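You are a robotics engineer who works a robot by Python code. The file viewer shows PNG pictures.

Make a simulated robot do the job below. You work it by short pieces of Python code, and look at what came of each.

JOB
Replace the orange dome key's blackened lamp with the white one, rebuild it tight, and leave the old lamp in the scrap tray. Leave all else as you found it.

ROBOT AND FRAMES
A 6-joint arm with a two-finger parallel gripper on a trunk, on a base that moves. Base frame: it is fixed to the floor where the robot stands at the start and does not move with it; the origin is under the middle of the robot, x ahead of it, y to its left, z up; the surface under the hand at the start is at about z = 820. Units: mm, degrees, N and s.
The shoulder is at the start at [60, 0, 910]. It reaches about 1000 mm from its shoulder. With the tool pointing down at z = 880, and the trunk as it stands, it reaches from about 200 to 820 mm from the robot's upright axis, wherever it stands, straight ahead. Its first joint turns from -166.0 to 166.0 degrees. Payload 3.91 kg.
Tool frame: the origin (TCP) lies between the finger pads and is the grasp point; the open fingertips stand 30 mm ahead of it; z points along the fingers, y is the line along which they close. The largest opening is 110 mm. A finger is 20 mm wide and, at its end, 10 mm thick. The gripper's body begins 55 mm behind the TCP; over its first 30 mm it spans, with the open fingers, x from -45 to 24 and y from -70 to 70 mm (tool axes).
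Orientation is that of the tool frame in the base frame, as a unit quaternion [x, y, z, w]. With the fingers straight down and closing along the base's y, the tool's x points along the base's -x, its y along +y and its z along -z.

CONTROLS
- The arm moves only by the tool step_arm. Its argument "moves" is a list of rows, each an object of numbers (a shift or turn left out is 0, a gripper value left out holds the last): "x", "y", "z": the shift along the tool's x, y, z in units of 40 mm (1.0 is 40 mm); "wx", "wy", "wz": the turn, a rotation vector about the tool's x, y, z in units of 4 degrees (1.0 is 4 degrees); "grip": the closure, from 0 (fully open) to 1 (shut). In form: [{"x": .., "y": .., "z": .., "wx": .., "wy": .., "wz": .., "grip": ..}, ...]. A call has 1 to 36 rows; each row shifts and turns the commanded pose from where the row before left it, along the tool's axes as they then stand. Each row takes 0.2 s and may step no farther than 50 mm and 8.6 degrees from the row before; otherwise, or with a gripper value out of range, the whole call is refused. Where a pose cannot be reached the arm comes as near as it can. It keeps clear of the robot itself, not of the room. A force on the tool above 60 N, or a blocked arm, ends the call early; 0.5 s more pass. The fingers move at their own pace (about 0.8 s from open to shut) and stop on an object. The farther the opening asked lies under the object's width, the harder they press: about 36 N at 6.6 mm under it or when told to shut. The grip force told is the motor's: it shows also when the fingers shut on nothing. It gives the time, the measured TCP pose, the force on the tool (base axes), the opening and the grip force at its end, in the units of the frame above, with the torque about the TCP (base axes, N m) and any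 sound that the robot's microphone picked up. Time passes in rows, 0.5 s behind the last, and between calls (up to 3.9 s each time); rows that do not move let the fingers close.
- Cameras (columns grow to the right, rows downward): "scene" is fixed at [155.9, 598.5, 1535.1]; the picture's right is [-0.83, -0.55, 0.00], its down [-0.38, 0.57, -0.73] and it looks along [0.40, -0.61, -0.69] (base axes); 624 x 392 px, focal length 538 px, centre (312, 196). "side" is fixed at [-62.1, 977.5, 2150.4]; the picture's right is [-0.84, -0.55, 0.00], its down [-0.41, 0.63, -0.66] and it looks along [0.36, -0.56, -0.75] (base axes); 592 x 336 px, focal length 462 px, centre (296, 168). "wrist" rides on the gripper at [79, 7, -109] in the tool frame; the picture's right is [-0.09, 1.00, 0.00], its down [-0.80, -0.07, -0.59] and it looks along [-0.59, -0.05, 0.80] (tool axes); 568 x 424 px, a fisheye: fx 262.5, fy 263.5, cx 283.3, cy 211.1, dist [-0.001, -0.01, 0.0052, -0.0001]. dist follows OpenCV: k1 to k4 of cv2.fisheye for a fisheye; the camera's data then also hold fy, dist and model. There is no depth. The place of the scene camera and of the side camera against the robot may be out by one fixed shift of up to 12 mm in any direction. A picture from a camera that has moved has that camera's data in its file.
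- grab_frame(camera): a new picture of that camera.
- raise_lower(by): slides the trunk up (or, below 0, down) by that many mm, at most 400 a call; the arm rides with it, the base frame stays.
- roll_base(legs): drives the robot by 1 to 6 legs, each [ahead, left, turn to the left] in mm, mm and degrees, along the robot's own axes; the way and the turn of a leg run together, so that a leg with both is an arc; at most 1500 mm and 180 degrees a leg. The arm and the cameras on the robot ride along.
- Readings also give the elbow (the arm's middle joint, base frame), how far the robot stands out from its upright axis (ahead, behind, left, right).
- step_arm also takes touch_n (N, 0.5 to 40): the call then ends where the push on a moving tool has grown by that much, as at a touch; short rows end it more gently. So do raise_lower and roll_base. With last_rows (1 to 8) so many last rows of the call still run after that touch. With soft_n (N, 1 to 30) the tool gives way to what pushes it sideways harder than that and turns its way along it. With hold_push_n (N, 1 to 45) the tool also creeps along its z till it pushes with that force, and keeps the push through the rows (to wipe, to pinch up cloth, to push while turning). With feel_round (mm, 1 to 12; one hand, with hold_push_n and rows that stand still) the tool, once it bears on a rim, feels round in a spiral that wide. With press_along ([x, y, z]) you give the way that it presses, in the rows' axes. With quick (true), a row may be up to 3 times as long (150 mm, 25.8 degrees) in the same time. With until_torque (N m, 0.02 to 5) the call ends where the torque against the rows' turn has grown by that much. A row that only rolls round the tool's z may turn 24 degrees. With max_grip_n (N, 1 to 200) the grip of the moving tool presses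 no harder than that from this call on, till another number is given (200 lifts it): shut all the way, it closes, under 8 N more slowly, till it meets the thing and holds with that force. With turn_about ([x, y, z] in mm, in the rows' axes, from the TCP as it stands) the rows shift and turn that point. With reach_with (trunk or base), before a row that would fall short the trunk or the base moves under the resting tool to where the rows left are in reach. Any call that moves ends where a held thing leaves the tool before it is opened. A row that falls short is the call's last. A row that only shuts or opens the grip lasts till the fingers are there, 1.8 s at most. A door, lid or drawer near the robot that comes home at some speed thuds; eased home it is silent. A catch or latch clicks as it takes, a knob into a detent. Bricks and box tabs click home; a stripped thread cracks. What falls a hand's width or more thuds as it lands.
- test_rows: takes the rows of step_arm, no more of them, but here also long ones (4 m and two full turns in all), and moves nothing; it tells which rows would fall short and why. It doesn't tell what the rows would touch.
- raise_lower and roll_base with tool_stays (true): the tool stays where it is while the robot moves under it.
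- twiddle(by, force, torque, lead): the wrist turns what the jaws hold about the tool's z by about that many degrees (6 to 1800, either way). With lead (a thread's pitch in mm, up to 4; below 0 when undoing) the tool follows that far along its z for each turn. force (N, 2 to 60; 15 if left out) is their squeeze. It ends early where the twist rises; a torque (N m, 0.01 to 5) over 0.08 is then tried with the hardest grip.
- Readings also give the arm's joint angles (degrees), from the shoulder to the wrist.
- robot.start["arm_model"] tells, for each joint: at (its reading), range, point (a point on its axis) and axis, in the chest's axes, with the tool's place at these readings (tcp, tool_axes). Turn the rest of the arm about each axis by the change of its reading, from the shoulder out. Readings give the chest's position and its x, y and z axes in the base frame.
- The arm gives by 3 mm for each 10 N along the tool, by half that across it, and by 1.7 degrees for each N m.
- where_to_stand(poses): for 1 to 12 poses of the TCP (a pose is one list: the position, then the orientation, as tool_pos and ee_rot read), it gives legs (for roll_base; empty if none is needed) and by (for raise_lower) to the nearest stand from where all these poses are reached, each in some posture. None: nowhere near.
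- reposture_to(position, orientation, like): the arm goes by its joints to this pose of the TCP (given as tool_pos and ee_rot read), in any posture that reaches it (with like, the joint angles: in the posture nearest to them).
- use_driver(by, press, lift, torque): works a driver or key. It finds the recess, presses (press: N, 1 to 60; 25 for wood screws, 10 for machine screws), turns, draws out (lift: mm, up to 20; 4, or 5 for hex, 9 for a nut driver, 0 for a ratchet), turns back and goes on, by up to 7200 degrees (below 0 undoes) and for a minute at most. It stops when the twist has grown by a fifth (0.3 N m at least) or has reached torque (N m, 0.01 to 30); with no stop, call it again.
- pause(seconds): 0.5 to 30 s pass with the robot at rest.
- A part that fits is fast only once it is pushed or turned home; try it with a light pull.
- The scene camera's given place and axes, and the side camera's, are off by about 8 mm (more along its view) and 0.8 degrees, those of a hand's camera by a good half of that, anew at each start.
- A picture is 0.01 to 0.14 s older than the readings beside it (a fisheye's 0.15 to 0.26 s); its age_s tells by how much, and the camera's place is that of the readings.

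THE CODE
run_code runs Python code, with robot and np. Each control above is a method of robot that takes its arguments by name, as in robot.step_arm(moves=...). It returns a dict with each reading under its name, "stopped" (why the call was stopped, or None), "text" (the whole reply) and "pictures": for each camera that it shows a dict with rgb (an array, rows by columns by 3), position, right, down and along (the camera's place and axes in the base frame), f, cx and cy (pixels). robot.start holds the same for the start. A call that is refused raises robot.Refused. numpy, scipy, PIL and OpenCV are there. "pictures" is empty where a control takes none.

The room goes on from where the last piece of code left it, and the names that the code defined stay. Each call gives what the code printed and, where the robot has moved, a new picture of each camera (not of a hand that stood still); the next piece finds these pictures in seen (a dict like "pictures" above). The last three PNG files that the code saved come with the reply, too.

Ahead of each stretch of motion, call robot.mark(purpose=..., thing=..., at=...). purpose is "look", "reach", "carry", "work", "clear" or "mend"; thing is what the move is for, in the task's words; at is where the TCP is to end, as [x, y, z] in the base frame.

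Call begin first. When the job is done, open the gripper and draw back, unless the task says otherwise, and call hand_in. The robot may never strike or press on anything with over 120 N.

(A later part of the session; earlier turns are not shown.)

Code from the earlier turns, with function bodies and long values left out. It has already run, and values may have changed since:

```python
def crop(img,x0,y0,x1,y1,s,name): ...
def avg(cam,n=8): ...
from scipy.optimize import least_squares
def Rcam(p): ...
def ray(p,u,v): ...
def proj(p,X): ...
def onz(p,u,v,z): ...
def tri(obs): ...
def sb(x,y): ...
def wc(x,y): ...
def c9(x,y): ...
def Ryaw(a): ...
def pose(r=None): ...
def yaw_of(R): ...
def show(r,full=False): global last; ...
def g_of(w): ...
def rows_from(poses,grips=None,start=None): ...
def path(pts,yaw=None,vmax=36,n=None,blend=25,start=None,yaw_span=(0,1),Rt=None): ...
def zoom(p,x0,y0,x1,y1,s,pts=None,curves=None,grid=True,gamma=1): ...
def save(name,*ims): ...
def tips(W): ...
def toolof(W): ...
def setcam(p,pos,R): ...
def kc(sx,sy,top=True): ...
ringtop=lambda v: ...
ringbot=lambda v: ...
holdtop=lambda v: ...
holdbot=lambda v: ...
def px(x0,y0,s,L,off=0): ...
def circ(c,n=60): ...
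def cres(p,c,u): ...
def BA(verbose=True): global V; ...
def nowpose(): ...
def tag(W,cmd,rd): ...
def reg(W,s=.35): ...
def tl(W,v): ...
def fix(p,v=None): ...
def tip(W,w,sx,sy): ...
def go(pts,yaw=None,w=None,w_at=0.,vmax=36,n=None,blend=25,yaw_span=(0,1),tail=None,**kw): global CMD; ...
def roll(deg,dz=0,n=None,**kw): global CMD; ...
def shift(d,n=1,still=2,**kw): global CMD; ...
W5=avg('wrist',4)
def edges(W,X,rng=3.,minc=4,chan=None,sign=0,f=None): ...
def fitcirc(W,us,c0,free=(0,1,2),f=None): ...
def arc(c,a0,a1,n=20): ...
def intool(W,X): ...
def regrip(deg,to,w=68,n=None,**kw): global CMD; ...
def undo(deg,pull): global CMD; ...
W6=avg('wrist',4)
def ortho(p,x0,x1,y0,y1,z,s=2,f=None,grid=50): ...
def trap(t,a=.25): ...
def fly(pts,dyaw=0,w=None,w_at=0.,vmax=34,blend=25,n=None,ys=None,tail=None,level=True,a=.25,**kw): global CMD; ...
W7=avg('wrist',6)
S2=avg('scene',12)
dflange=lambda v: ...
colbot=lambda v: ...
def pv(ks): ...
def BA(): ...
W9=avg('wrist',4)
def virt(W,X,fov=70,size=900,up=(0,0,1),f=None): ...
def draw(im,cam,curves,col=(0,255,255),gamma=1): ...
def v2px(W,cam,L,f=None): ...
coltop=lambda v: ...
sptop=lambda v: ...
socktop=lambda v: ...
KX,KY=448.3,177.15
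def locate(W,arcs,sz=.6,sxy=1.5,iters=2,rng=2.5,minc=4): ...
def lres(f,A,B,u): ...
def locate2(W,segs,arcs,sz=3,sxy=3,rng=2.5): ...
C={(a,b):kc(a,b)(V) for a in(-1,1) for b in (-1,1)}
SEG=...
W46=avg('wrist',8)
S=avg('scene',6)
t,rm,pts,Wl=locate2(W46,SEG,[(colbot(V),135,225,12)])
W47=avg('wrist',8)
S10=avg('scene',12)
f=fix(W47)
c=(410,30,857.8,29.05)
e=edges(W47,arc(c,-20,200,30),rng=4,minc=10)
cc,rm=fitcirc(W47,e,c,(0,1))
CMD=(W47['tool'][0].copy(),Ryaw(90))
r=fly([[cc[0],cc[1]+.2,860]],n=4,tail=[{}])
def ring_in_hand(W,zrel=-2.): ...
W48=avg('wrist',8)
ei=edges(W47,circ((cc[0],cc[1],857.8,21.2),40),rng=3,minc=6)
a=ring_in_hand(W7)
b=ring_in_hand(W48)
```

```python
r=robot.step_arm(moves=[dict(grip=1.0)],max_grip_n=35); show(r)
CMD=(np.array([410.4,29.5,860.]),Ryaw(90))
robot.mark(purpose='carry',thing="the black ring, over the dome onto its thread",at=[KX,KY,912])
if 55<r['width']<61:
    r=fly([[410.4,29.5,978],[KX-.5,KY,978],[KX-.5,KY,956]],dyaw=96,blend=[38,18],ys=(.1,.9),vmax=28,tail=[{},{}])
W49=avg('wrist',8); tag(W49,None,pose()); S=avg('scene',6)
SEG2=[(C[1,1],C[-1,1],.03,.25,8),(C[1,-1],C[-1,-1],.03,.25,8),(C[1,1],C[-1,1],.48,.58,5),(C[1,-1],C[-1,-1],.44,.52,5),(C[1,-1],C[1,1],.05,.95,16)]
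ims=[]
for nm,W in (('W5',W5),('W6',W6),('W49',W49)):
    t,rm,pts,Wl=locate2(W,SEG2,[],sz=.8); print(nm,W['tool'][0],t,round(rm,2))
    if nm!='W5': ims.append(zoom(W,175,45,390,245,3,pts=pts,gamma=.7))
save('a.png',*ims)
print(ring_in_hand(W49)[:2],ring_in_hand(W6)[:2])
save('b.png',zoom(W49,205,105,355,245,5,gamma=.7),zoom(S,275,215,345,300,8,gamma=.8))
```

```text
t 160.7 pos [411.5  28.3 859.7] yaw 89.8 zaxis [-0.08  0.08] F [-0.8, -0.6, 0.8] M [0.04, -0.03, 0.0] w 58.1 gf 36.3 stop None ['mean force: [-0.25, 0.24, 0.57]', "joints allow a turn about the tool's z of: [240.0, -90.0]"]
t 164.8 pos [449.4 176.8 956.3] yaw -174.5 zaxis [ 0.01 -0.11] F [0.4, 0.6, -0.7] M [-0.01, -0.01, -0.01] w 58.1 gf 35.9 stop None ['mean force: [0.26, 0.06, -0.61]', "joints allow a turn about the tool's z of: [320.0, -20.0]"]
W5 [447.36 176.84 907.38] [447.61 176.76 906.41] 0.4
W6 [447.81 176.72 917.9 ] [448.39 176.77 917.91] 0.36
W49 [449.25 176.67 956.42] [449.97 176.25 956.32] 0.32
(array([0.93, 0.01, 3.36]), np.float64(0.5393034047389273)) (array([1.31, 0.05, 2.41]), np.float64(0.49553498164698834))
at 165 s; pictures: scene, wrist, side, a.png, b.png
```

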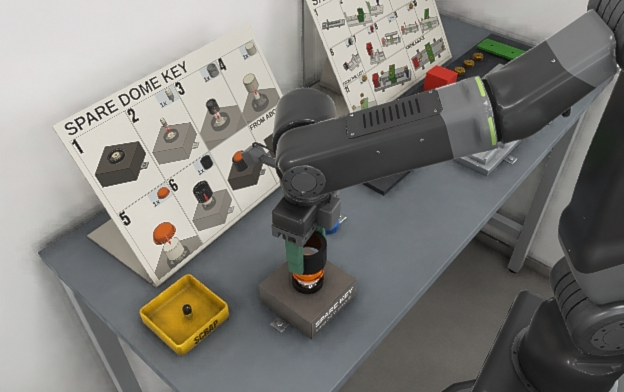

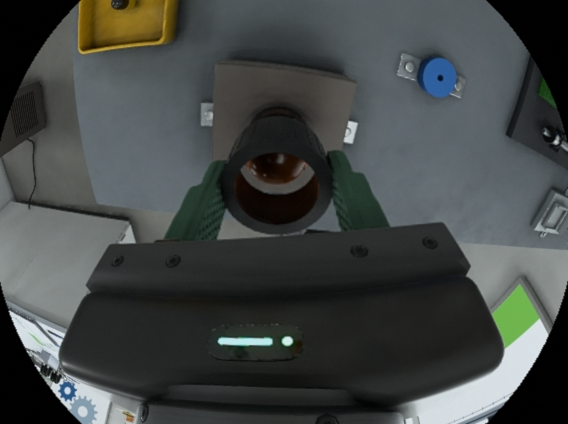

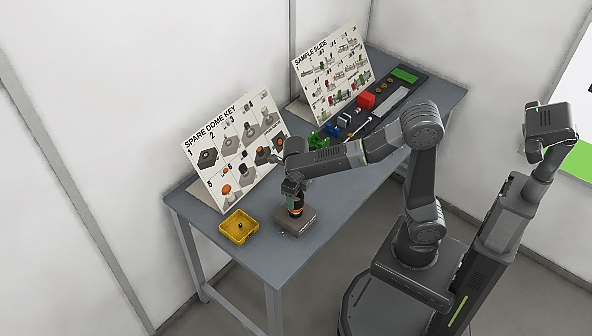

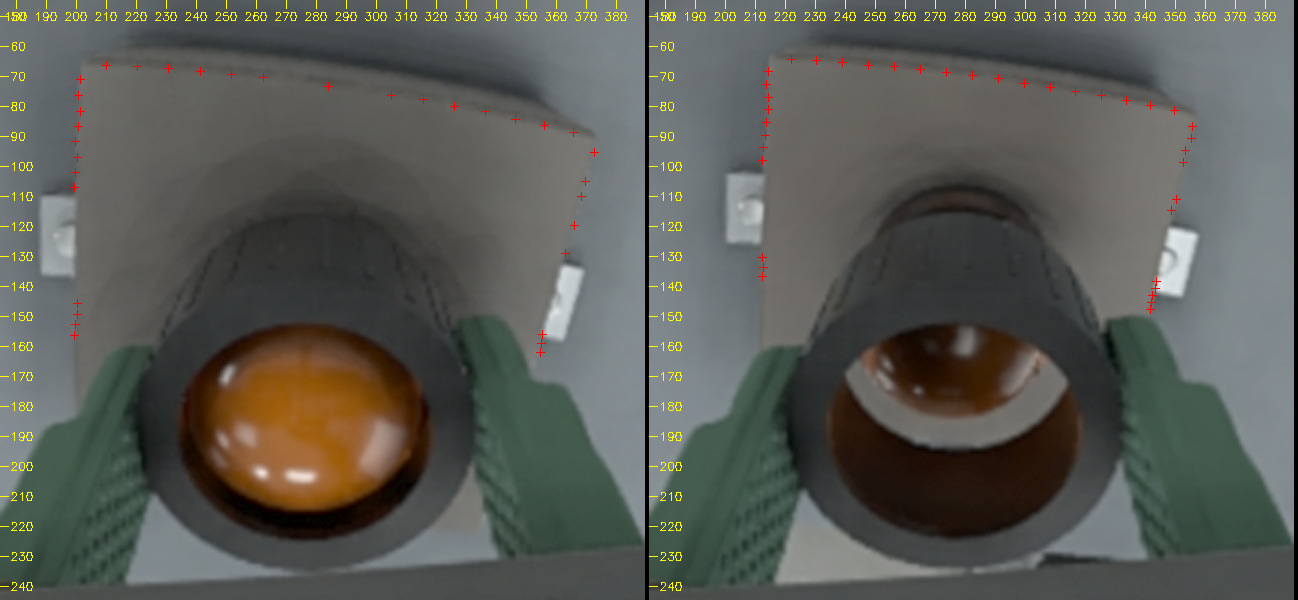

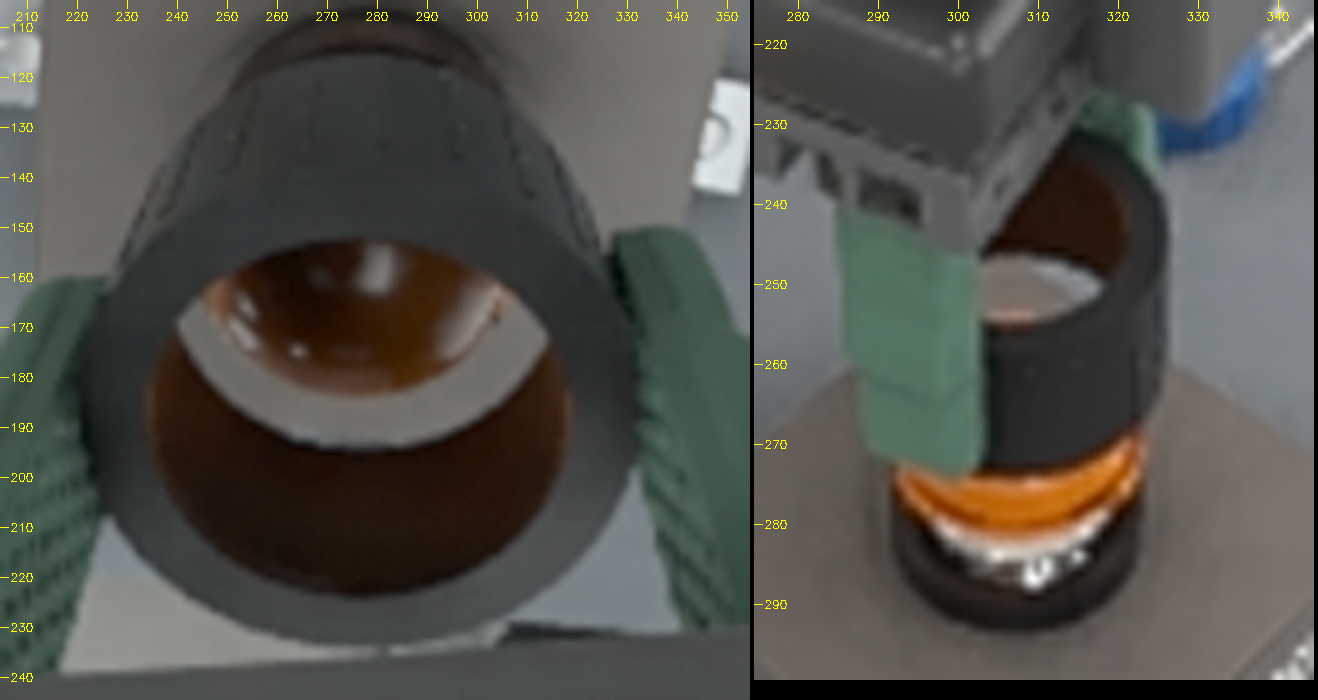

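```python
CMD=(np.array([449.6,176.5,956.3]),Ryaw(185.6))
t=CMD[1].T@np.array([-1.6,.5,-5])/40
r=robot.step_arm(moves=[dict(x=t[0],y=t[1],z=t[2])]+[dict(z=4/40)]*2+[dict(z=2.5/40)]*9,touch_n=2.5); show(r)
W50=avg('wrist',8); tag(W50,None,pose()); S=avg('scene',6)
t,rm,pts,Wl=locate2(W50,SEG2,[],sz=.8); print(W50['tool'][0],t,round(rm,2))
save('b.png',zoom(W50,205,105,355,245,5,gamma=.7),zoom(S,275,225,345,310,8,gamma=.8))
```

```text
t 166.8 pos [446.8 175.8 938.9] yaw -174.5 zaxis [ 0.01 -0.11] F [0.2, 0.2, 0.8] M [-0.02, 0.04, -0.02] w 58.1 gf 36.3 stop stopped in row 7: the force on the tool changed by as much as was asked; the commanded pose now lies on the row's line, as far along as the tool got ["joints allow a turn about the tool's z of: [320.0, -20.0]", "stopped in row 7: the force on the tool changed by as much as was asked; the commanded pose now lies on the row's line, as far along as the tool got"]
[446.64 176.39 938.68] [447.49 176.02 938.25] 0.43
at 167 s; pictures: scene, wrist, side, b.png
```

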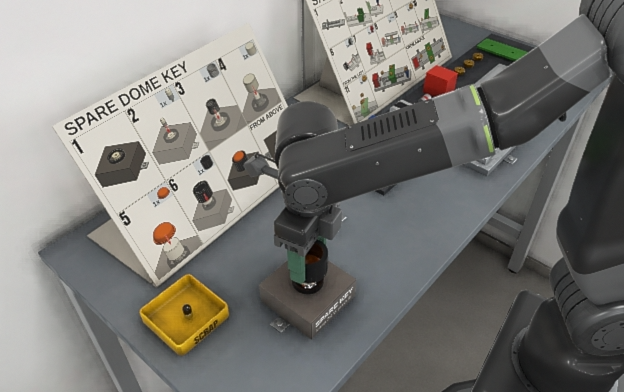

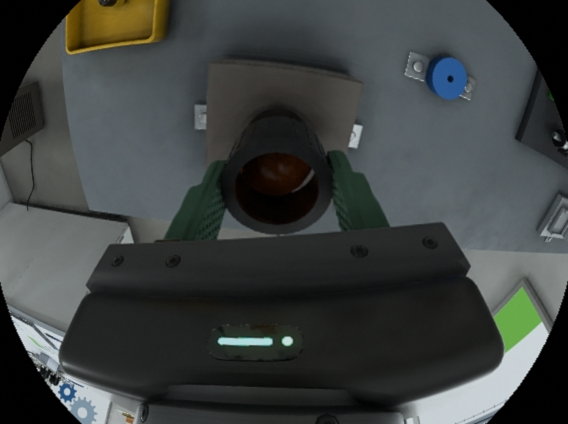

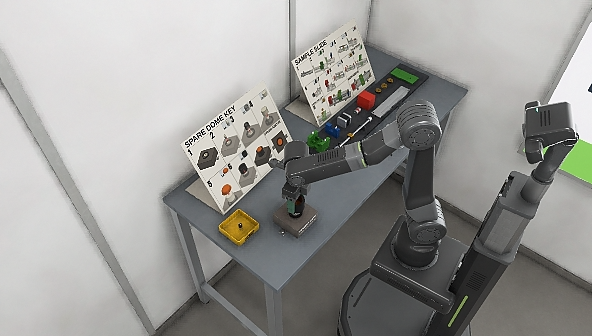

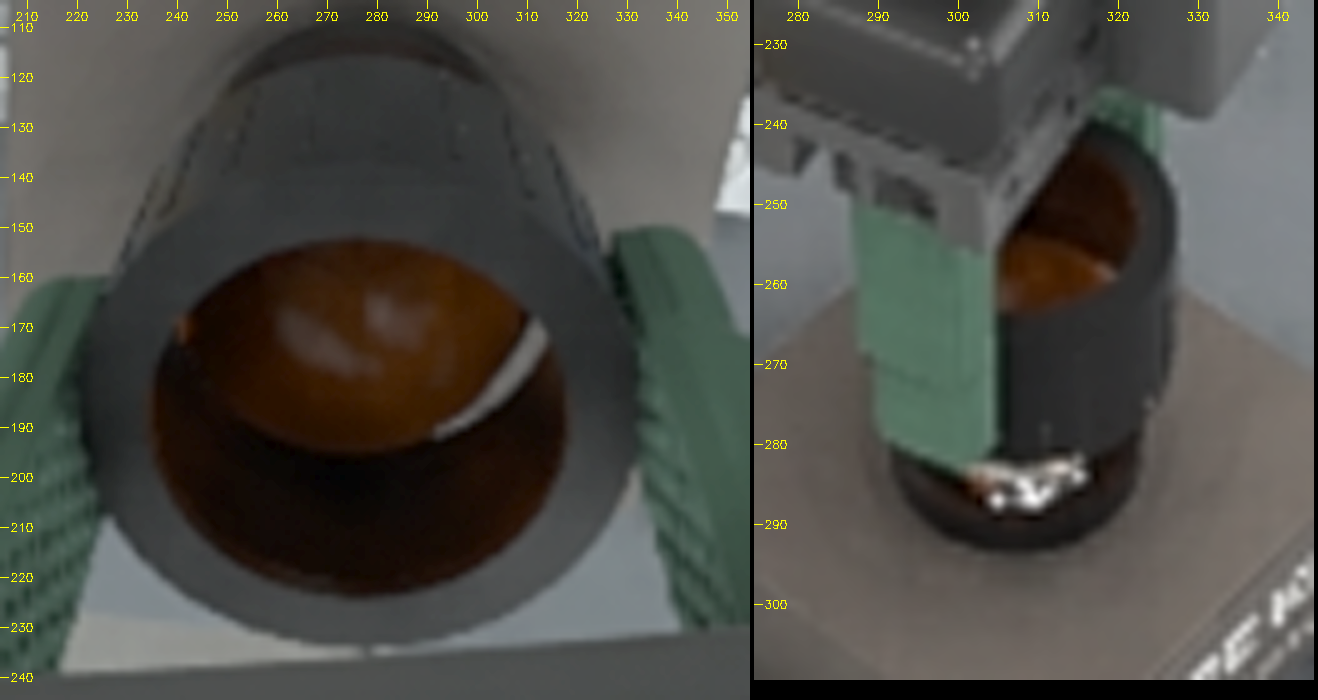

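```python
CMD=(np.array([447.2,176.1,938.5]),Ryaw(185.6))
robot.mark(purpose='work',thing="centre the black ring on the dome",at=[447.6,177.5,939.5])
r=shift([.3,1.4,1.2],n=1,still=2)
W51=avg('wrist',10); tag(W51,None,pose()); S=avg('scene',6)
t,rm,pts,Wl=locate2(W51,SEG2,[],sz=.8); print(W51['tool'][0],t,round(rm,2))
save('b.png',zoom(W51,215,105,345,235,7,gamma=.55),zoom(S,275,225,345,310,8,gamma=.8))
```

```text
t 167.4 pos [446.9 178.1 938. ] yaw -174.5 zaxis [ 0.01 -0.11] F [-0.2, -0.2, -1.0] M [0.02, -0.01, -0.04] w 58.1 gf 36.3 stop None ['mean force: [0.0, 0.04, -0.57]', "joints allow a turn about the tool's z of: [320.0, -20.0]"]
[446.72 178.24 938.19] [447.5  177.34 938.47] 0.44
at 167 s; pictures: scene, wrist, side, b.png
```

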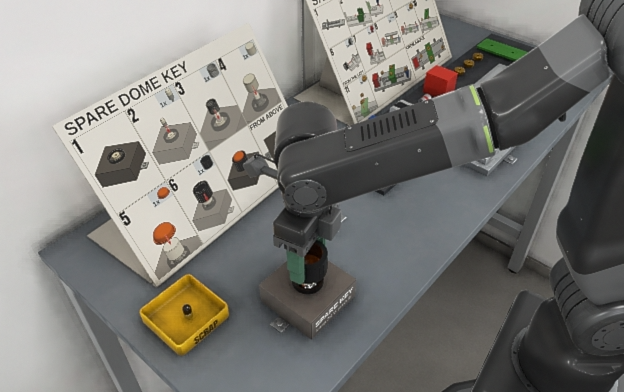

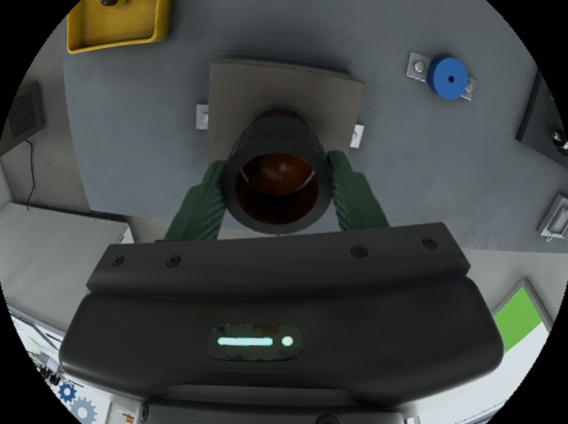

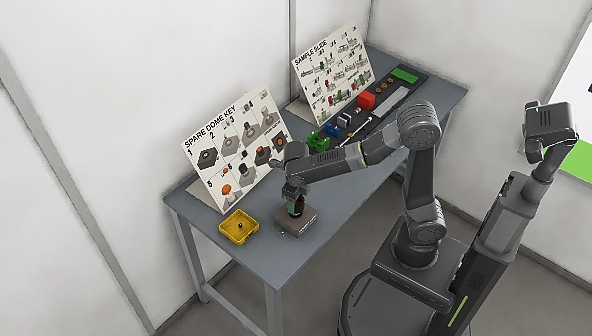

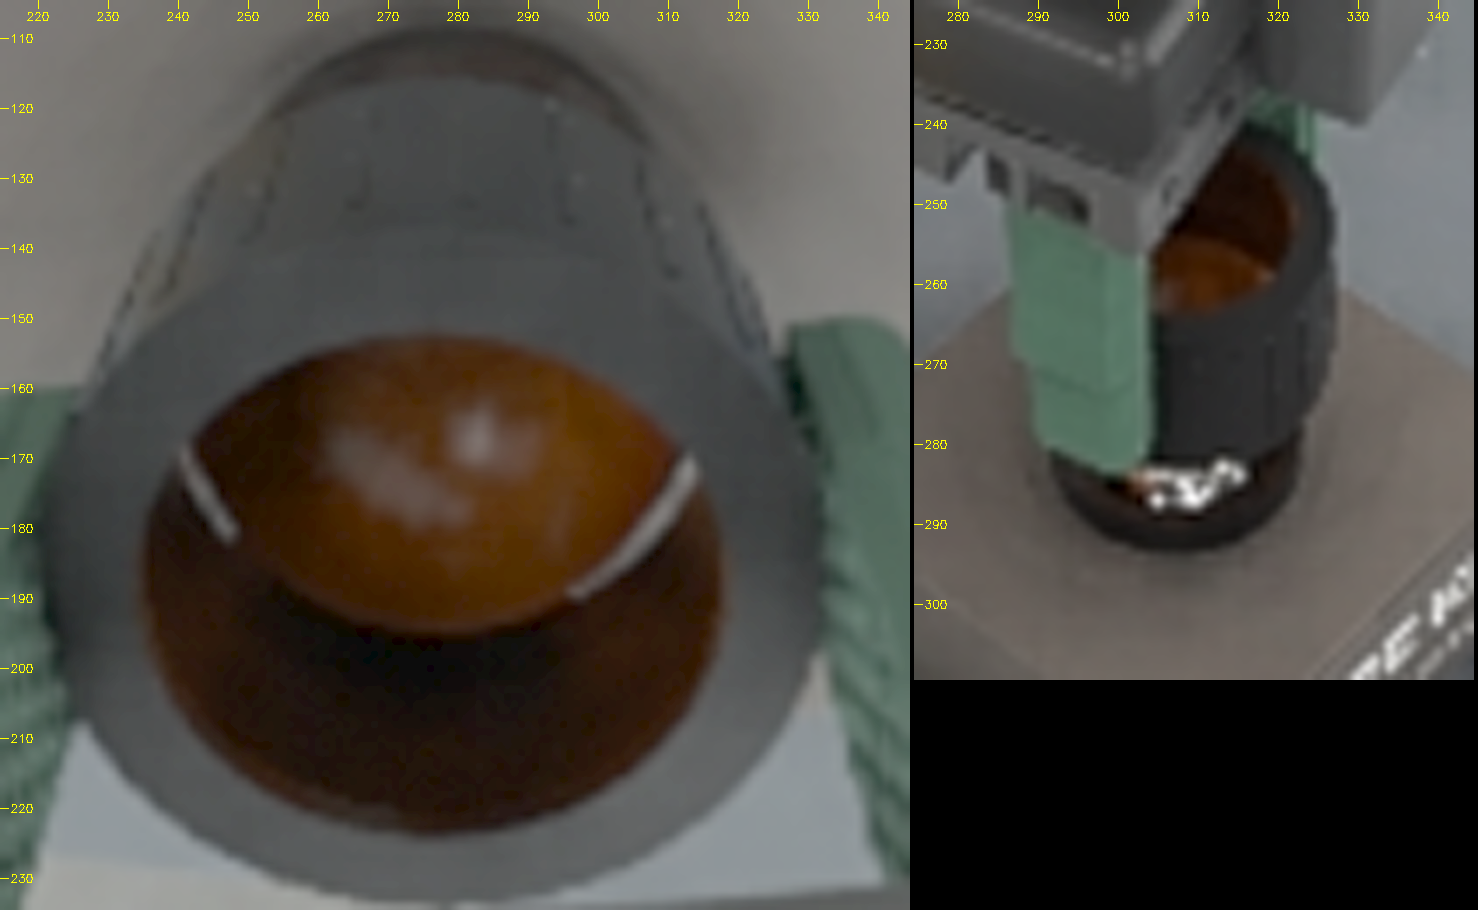

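```python
robot.mark(purpose='carry',thing="the black ring, down onto its thread",at=[447.6,177.3,912])
r=robot.step_arm(moves=[dict(z=2.5/40)]*3+[dict(z=4/40)]*3+[dict(z=2/40)]*6,touch_n=3); show(r)
W52=avg('wrist',8); tag(W52,None,pose()); S=avg('scene',6)
t,rm,pts,Wl=locate2(W52,SEG2,[],sz=.8); print(W52['tool'][0],t,round(rm,2))
save('b.png',zoom(W52,205,105,355,245,5,gamma=.7),zoom(S,275,225,345,310,8,gamma=.8))
```

```text
t 170.0 pos [446.5 178.3 916.6] yaw -174.5 zaxis [ 0.01 -0.11] F [-1.2, 0.7, -0.4] M [-0.01, -0.01, -0.04] w 58.1 gf 36.2 stop stopped in row 10: the force on the tool changed by as much as was asked; the commanded pose now lies on the row's line, as far along as the tool got ["joints allow a turn about the tool's z of: [320.0, -20.0]", "stopped in row 10: the force on the tool changed by as much as was asked; the commanded pose now lies on the row's line, as far along as the tool got"]
[446.53 178.45 915.92] [447.67 178.05 915.27] 0.28
at 170 s; pictures: scene, wrist, side, b.png
```

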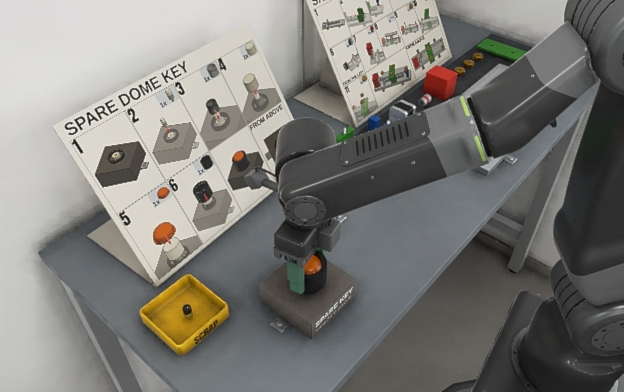

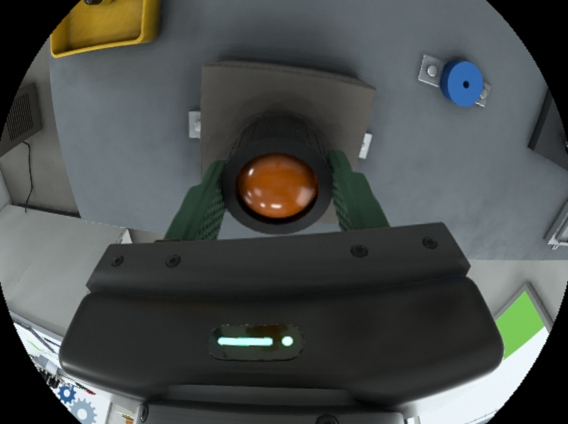

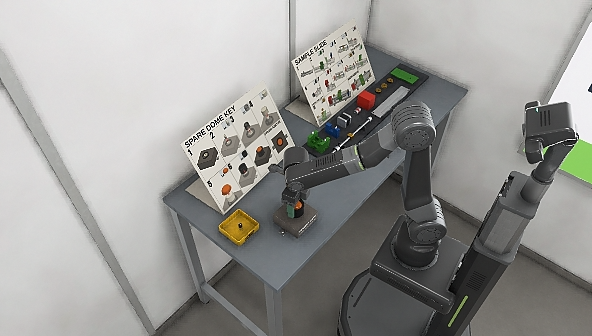

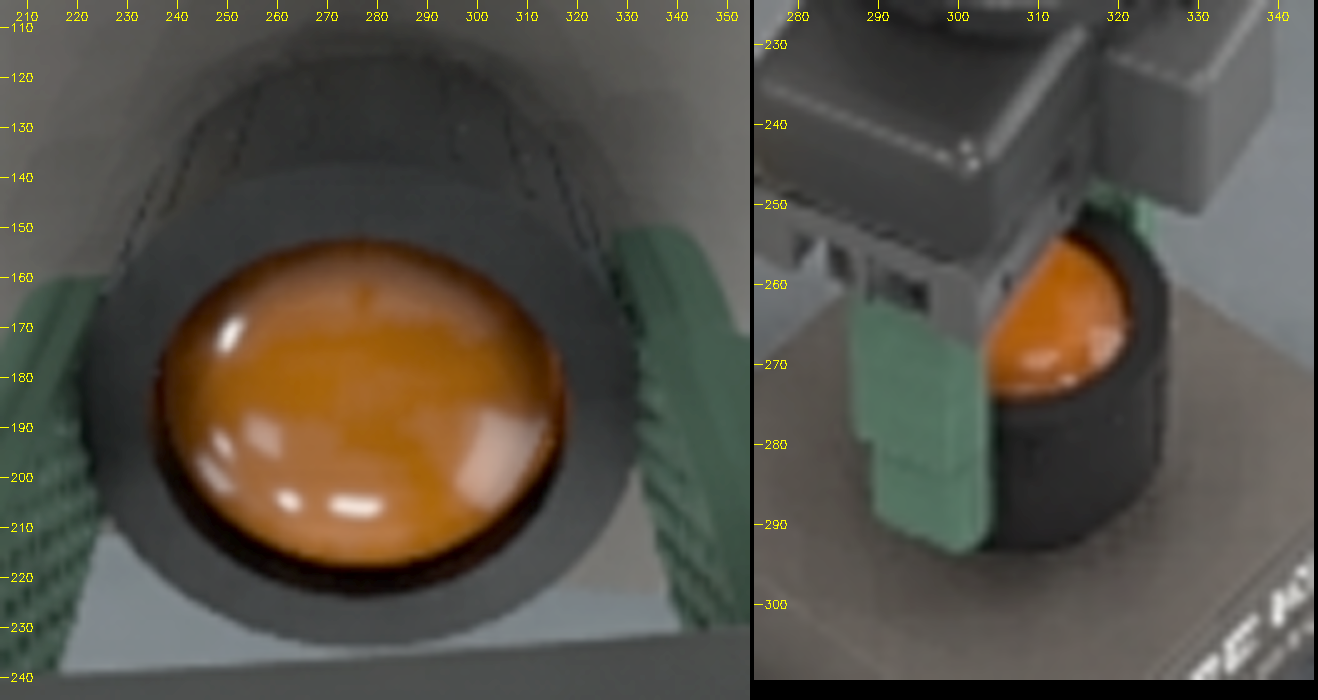

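```python
CMD=(np.array([447.3,178.1,915.6]),Ryaw(185.6))
robot.mark(purpose='work',thing="set the black ring on its thread",at=[447.8,177,911.5])
t=CMD[1].T@np.array([.5,-1.1,0])/40
r=robot.step_arm(moves=[dict(x=t[0],y=t[1],z=t[2]),{}]+[dict(z=1.2/40)]*7,touch_n=4); show(r)
W53=avg('wrist',8); tag(W53,None,pose()); S=avg('scene',6)
t,rm,pts,Wl=locate2(W53,SEG2,[],sz=.8); print(W53['tool'][0],t,round(rm,2))
save('b.png',zoom(W53,205,105,355,245,5,gamma=.7),zoom(S,275,225,345,310,8,gamma=.8))
```

```text
t 171.7 pos [449.  177.8 911.2] yaw -174.5 zaxis [ 0.01 -0.11] F [1.2, -0.6, 1.1] M [0.01, 0.04, 0.0] w 58.1 gf 36.0 stop stopped in row 6: the force on the tool changed by as much as was asked; the commanded pose now lies on the row's line, as far along as the tool got ["joints allow a turn about the tool's z of: [320.0, -20.0]", "stopped in row 6: the force on the tool changed by as much as was asked; the commanded pose now lies on the row's line, as far along as the tool got"]
[448.66 177.36 911.25] [448.58 177.03 911.39] 0.31
at 172 s; pictures: scene, wrist, side, b.png
```

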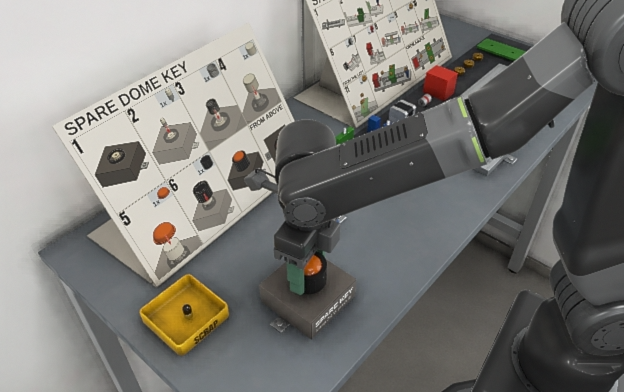

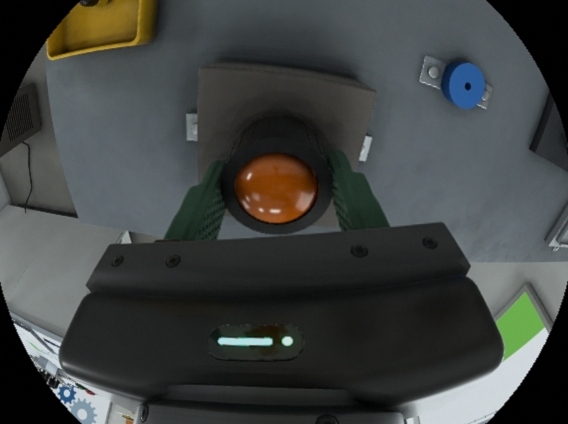

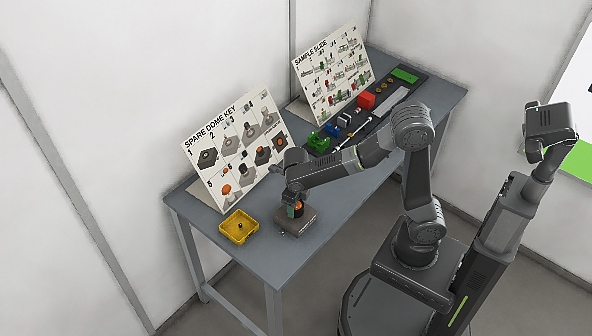

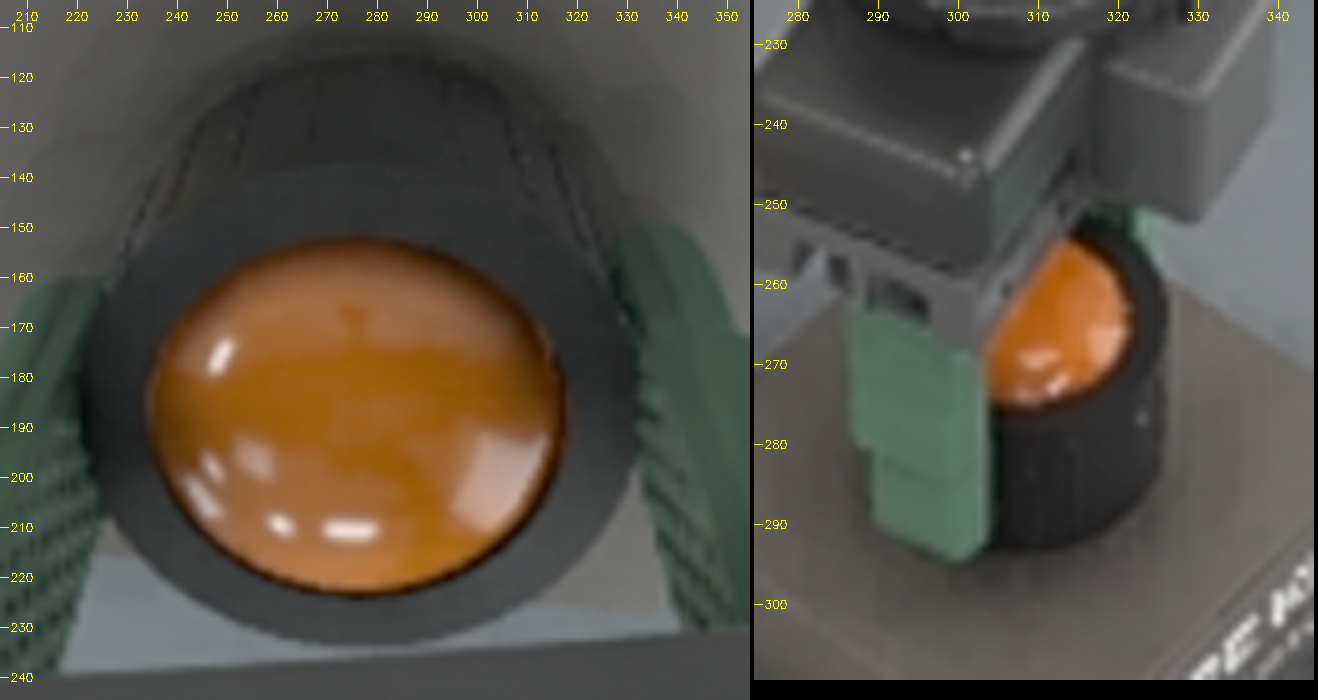

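```python
robot.mark(purpose='work',thing="screw the black ring on",at=[448.3,177,905])
n=18
r=robot.step_arm(moves=[{}]+[dict(wz=310/n/4)]*n+[{},{}],hold_push_n=5,until_torque=.25); show(r)
W54=avg('wrist',6); tag(W54,None,pose())
save('b.png',zoom(W54,205,105,355,245,5,gamma=.7))
```

```text
t 176.1 pos [448.3 177.1 910.3] yaw -123.9 zaxis [0.1  0.05] F [0.0, -0.1, 2.9] M [0.01, 0.03, 0.03] w 58.1 gf 36.2 stop None ['mean force: [0.83, -0.42, 5.04]', "joints allow a turn about the tool's z of: [10.0, -330.0]"]
at 176 s; pictures: scene, wrist, side, b.png
```

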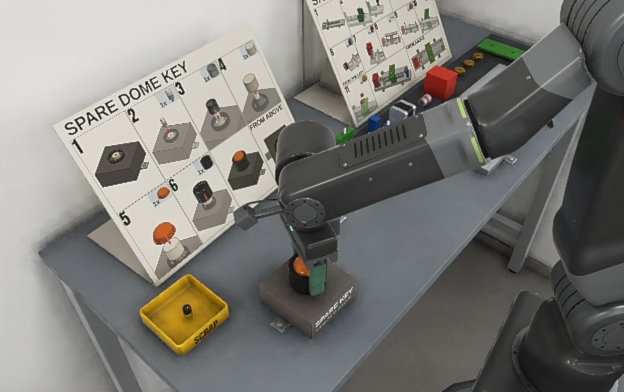

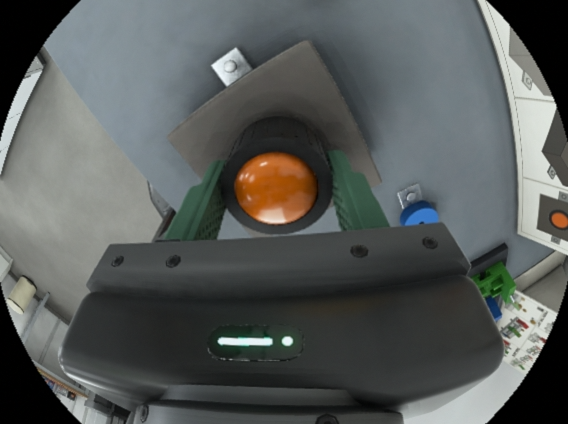

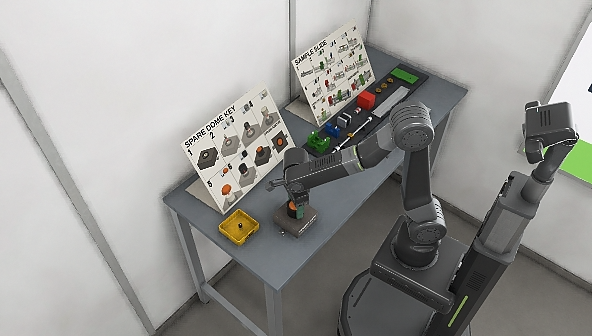

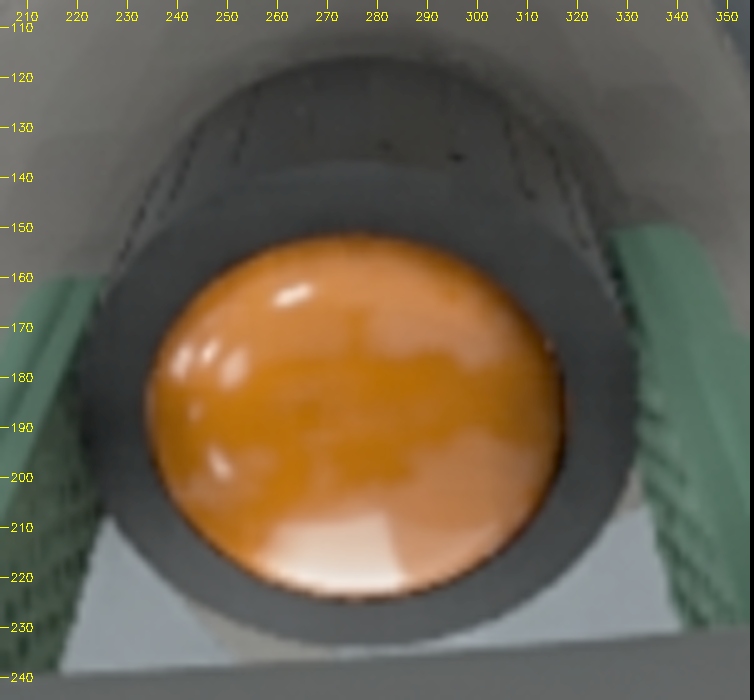

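```python
def back(deg=310,dz=0.):
    n=int(np.ceil(deg/23))
    r=robot.step_arm(moves=[dict(grip=g_of(68),z=-dz/40)]+[dict(wz=-deg/n/4)]*n+[{},dict(grip=1.0)]); show(r); return r
def screw(deg=310,n=18,tq=.25):
    r=robot.step_arm(moves=[dict(wz=deg/n/4)]*n+[{},{}],hold_push_n=4,until_torque=tq); show(r); return r
r=back(310,0.5)
r=screw()
W55=avg('wrist',6); tag(W55,None,pose())
save('b.png',zoom(W55,205,105,355,245,5,gamma=.7))
```

```text
t 181.5 pos [449.3 177.5 907.9] yaw -174.2 zaxis [ 0.01 -0.11] F [3.5, 0.9, 0.5] M [0.04, 0.02, 0.05] w 58.1 gf 35.5 stop None ['mean force: [0.55, -0.15, 0.1]', "joints allow a turn about the tool's z of: [320.0, -20.0]"]
t 185.7 pos [448.6 178.  906.5] yaw -123.9 zaxis [ 0.05 -0.1 ] F [4.3, 2.0, 6.6] M [-0.02, 0.04, 0.02] w 58.1 gf 36.0 stop None ['mean force: [3.67, 1.21, 3.78]', "joints allow a turn about the tool's z of: [10.0, -330.0]"]
at 186 s; pictures: scene, wrist, side, b.png
```

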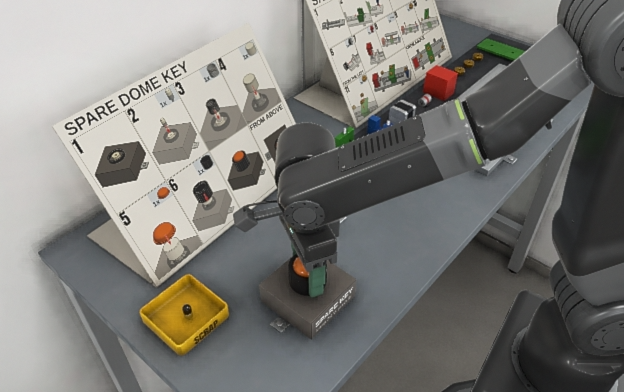

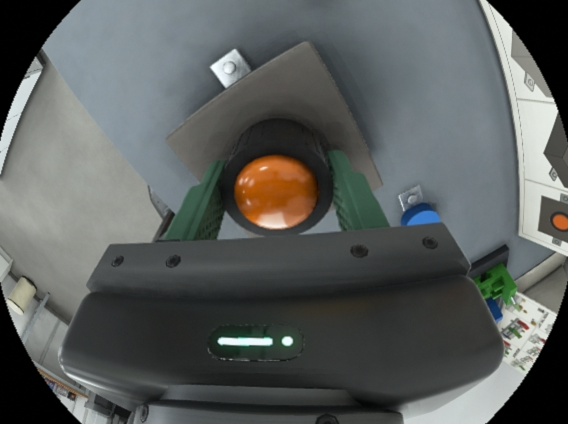

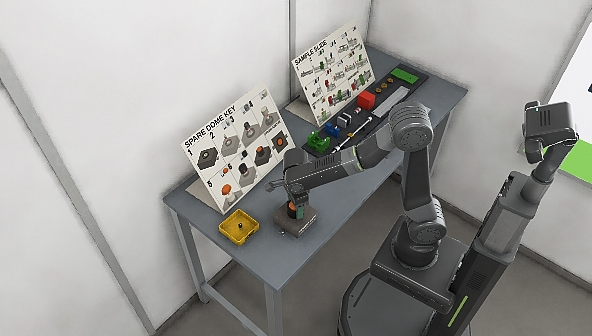

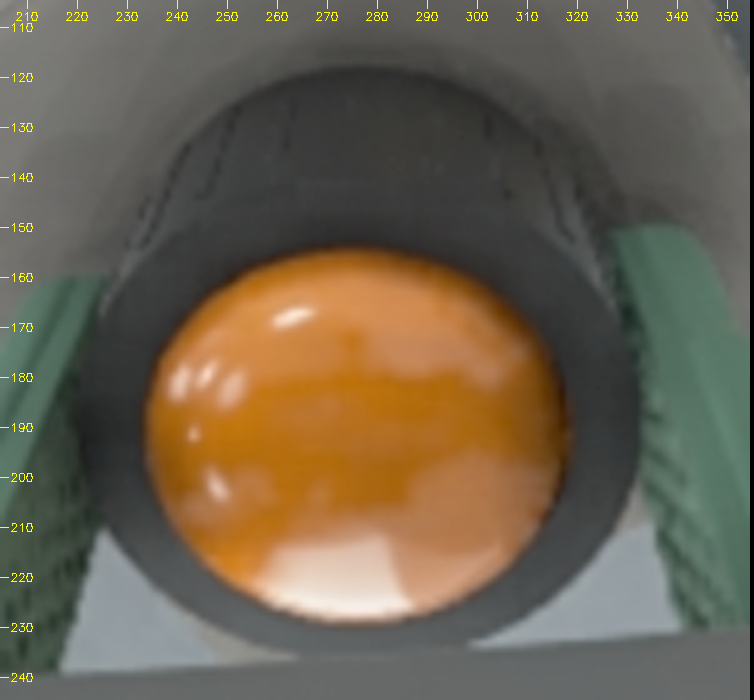

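```python
r=back(310,1.2)
r=screw()
W56=avg('wrist',6); tag(W56,None,pose()); S=avg('scene',6)
save('b.png',zoom(W56,205,105,355,245,5,gamma=.7),zoom(S,275,225,345,310,8,gamma=.8))
```

```text
t 190.3 pos [446.5 178.4 905.8] yaw -173.9 zaxis [0.11 0.01] F [-1.2, 2.6, 2.4] M [0.01, -0.01, 0.0] w 58.3 gf 36.0 stop None ['mean force: [-0.57, 0.76, 0.53]', "joints allow a turn about the tool's z of: [320.0, -20.0]"]
t 194.5 pos [446.3 176.5 905.1] yaw -123.8 zaxis [-0.05  0.1 ] F [2.3, -2.9, 3.7] M [0.03, 0.0, 0.05] w 58.3 gf 35.9 stop None ['mean force: [1.24, -2.33, 3.19]', "joints allow a turn about the tool's z of: [10.0, -330.0]"]
at 195 s; pictures: scene, wrist, side, b.png
```

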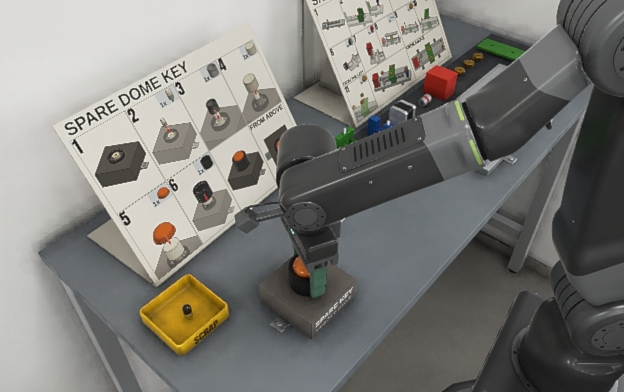

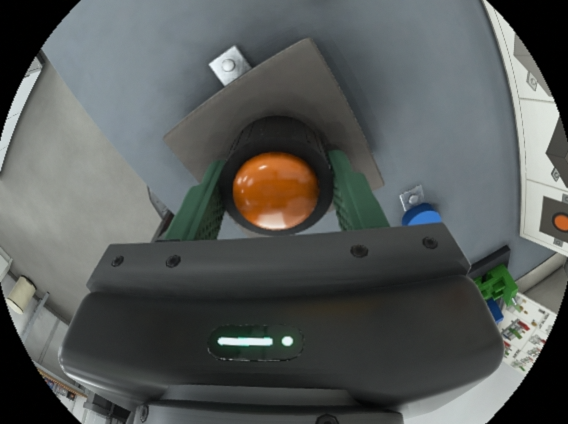

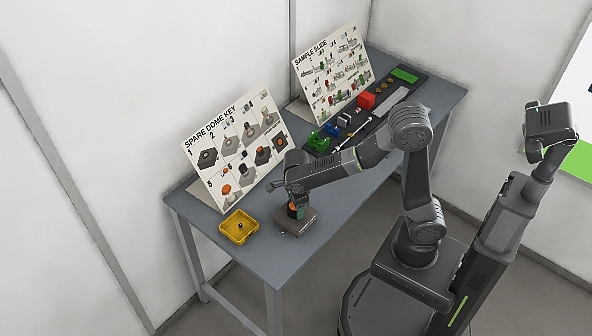

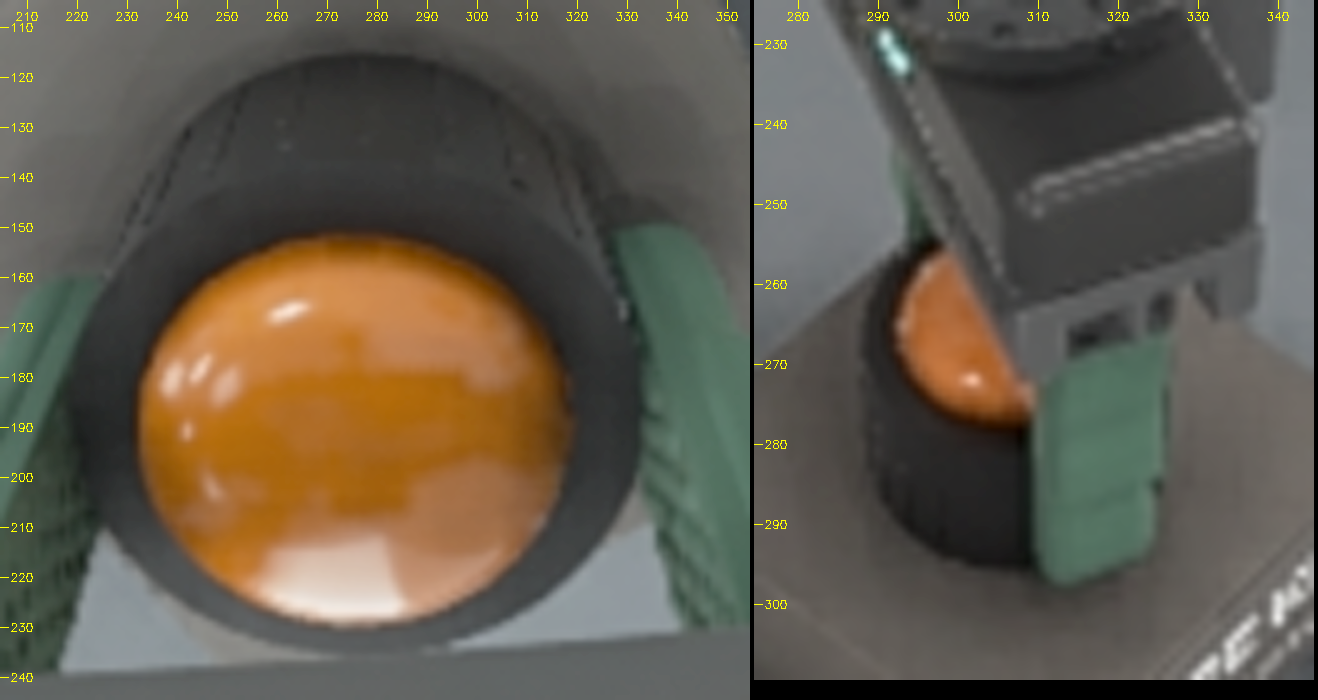

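```python
r=back(300,1.0)
y0=yaw_of(pose()[1])
rows=[dict(wz=17/4)]*11+[dict(wz=10/4)]*2+[dict(wz=4/4)]*20
r=robot.step_arm(moves=rows,hold_push_n=3,until_torque=.25); show(r)
print('turned',(y0-yaw_of(pose()[1]))%360)
W57=avg('wrist',6); tag(W57,None,pose())
```

```text
t 199.4 pos [447.3 176.9 903. ] yaw 176.0 zaxis [ 0.11 -0.23] F [2.4, 1.4, -1.1] M [-0.12, 0.18, 0.04] w 58.3 gf 36.2 stop None ['mean force: [0.38, 0.15, 0.04]', "joints allow a turn about the tool's z of: [310.0, -30.0]"]
t 202.1 pos [448.3 176.7 901.8] yaw 17.5 zaxis [ 0.13 -0.1 ] F [-2.5, -1.2, 0.0] M [-0.04, -0.18, -0.27] w 58.3 gf 36.1 stop stopped in row 11: the torque grew by the amount asked; the commanded pose is now the measured one ["joints allow a turn about the tool's z of: [150.0, -180.0]", 'stopped in row 11: the torque grew by the amount asked; the commanded pose is now the measured one']
turned 158.4944661455236
at 202 s; pictures: scene, wrist, side
```

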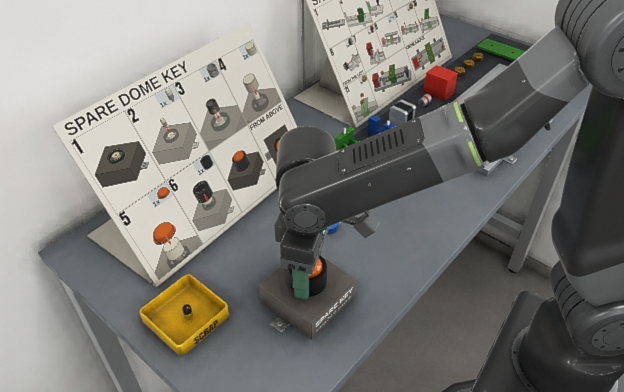

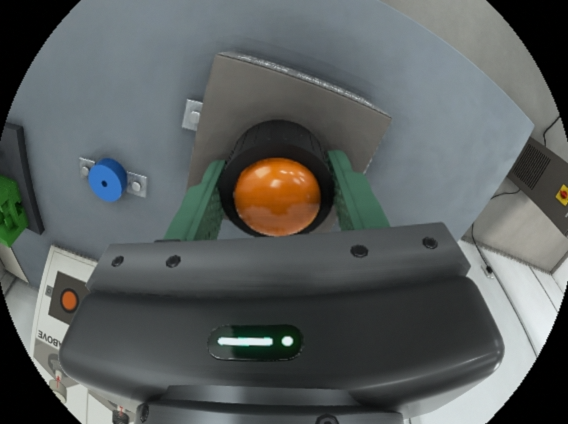

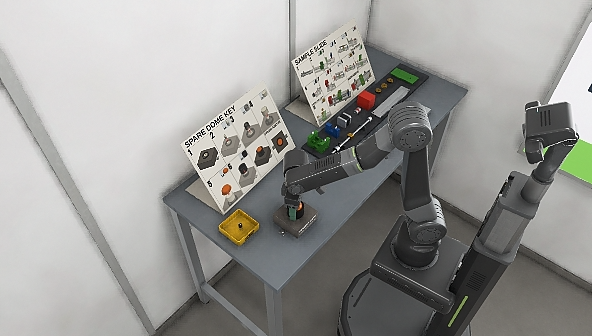

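```python
robot.mark(purpose='work',thing="tighten the black ring",at=[448.3,177,902])
for d in (1.0,1.0):
    r=robot.step_arm(moves=[dict(wz=d/4),{},{}]); show(r)
    if r['moment'][2]>.4: break
```

```text
t 202.7 pos [448.3 176.7 901.8] yaw 17.4 zaxis [ 0.02 -0.11] F [-2.3, -2.2, 1.3] M [0.04, 0.01, 0.19] w 58.3 gf 36.4 stop None ['mean force: [-2.16, -1.76, 0.31]', "joints allow a turn about the tool's z of: [150.0, -180.0]"]
t 203.4 pos [448.3 176.7 901.9] yaw 16.7 zaxis [ 0.15 -0.21] F [-3.3, -2.8, -0.2] M [-0.02, -0.08, 0.28] w 58.3 gf 35.6 stop None ['mean force: [-3.8, -3.33, 0.24]', "joints allow a turn about the tool's z of: [150.0, -190.0]"]
at 203 s; pictures: scene, wrist, side
```

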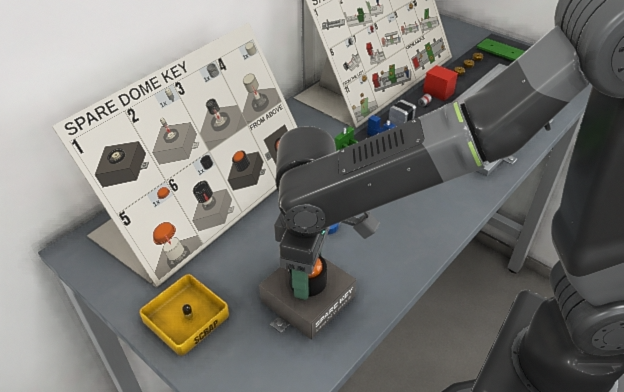

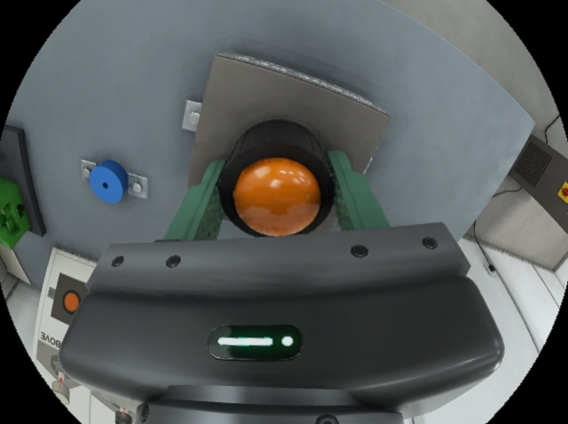

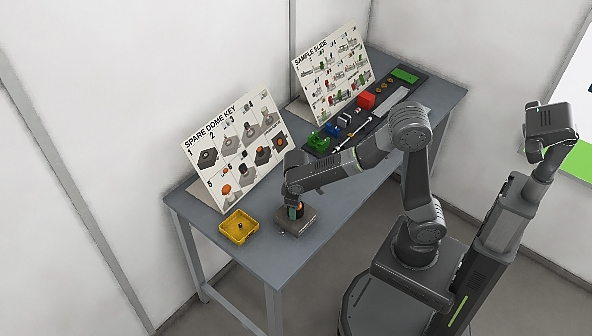

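```python
y0=yaw_of(pose()[1])
r=robot.step_arm(moves=[dict(wz=1/4)]*30,until_torque=.15,max_grip_n=20); show(r)
print('turned',(y0-yaw_of(pose()[1])))
```

```text
t 206.0 pos [448.6 176.9 901.8] yaw 7.2 zaxis [-0.11 -0.01] F [0.8, -0.8, 1.2] M [0.01, 0.04, -0.23] w 58.3 gf 21.0 stop stopped in row 11: the torque grew by the amount asked; the commanded pose is now the measured one ["joints allow a turn about the tool's z of: [140.0, -190.0]", 'stopped in row 11: the torque grew by the amount asked; the commanded pose is now the measured one']
turned 9.457420618099277
at 206 s; pictures: scene, wrist, side
```

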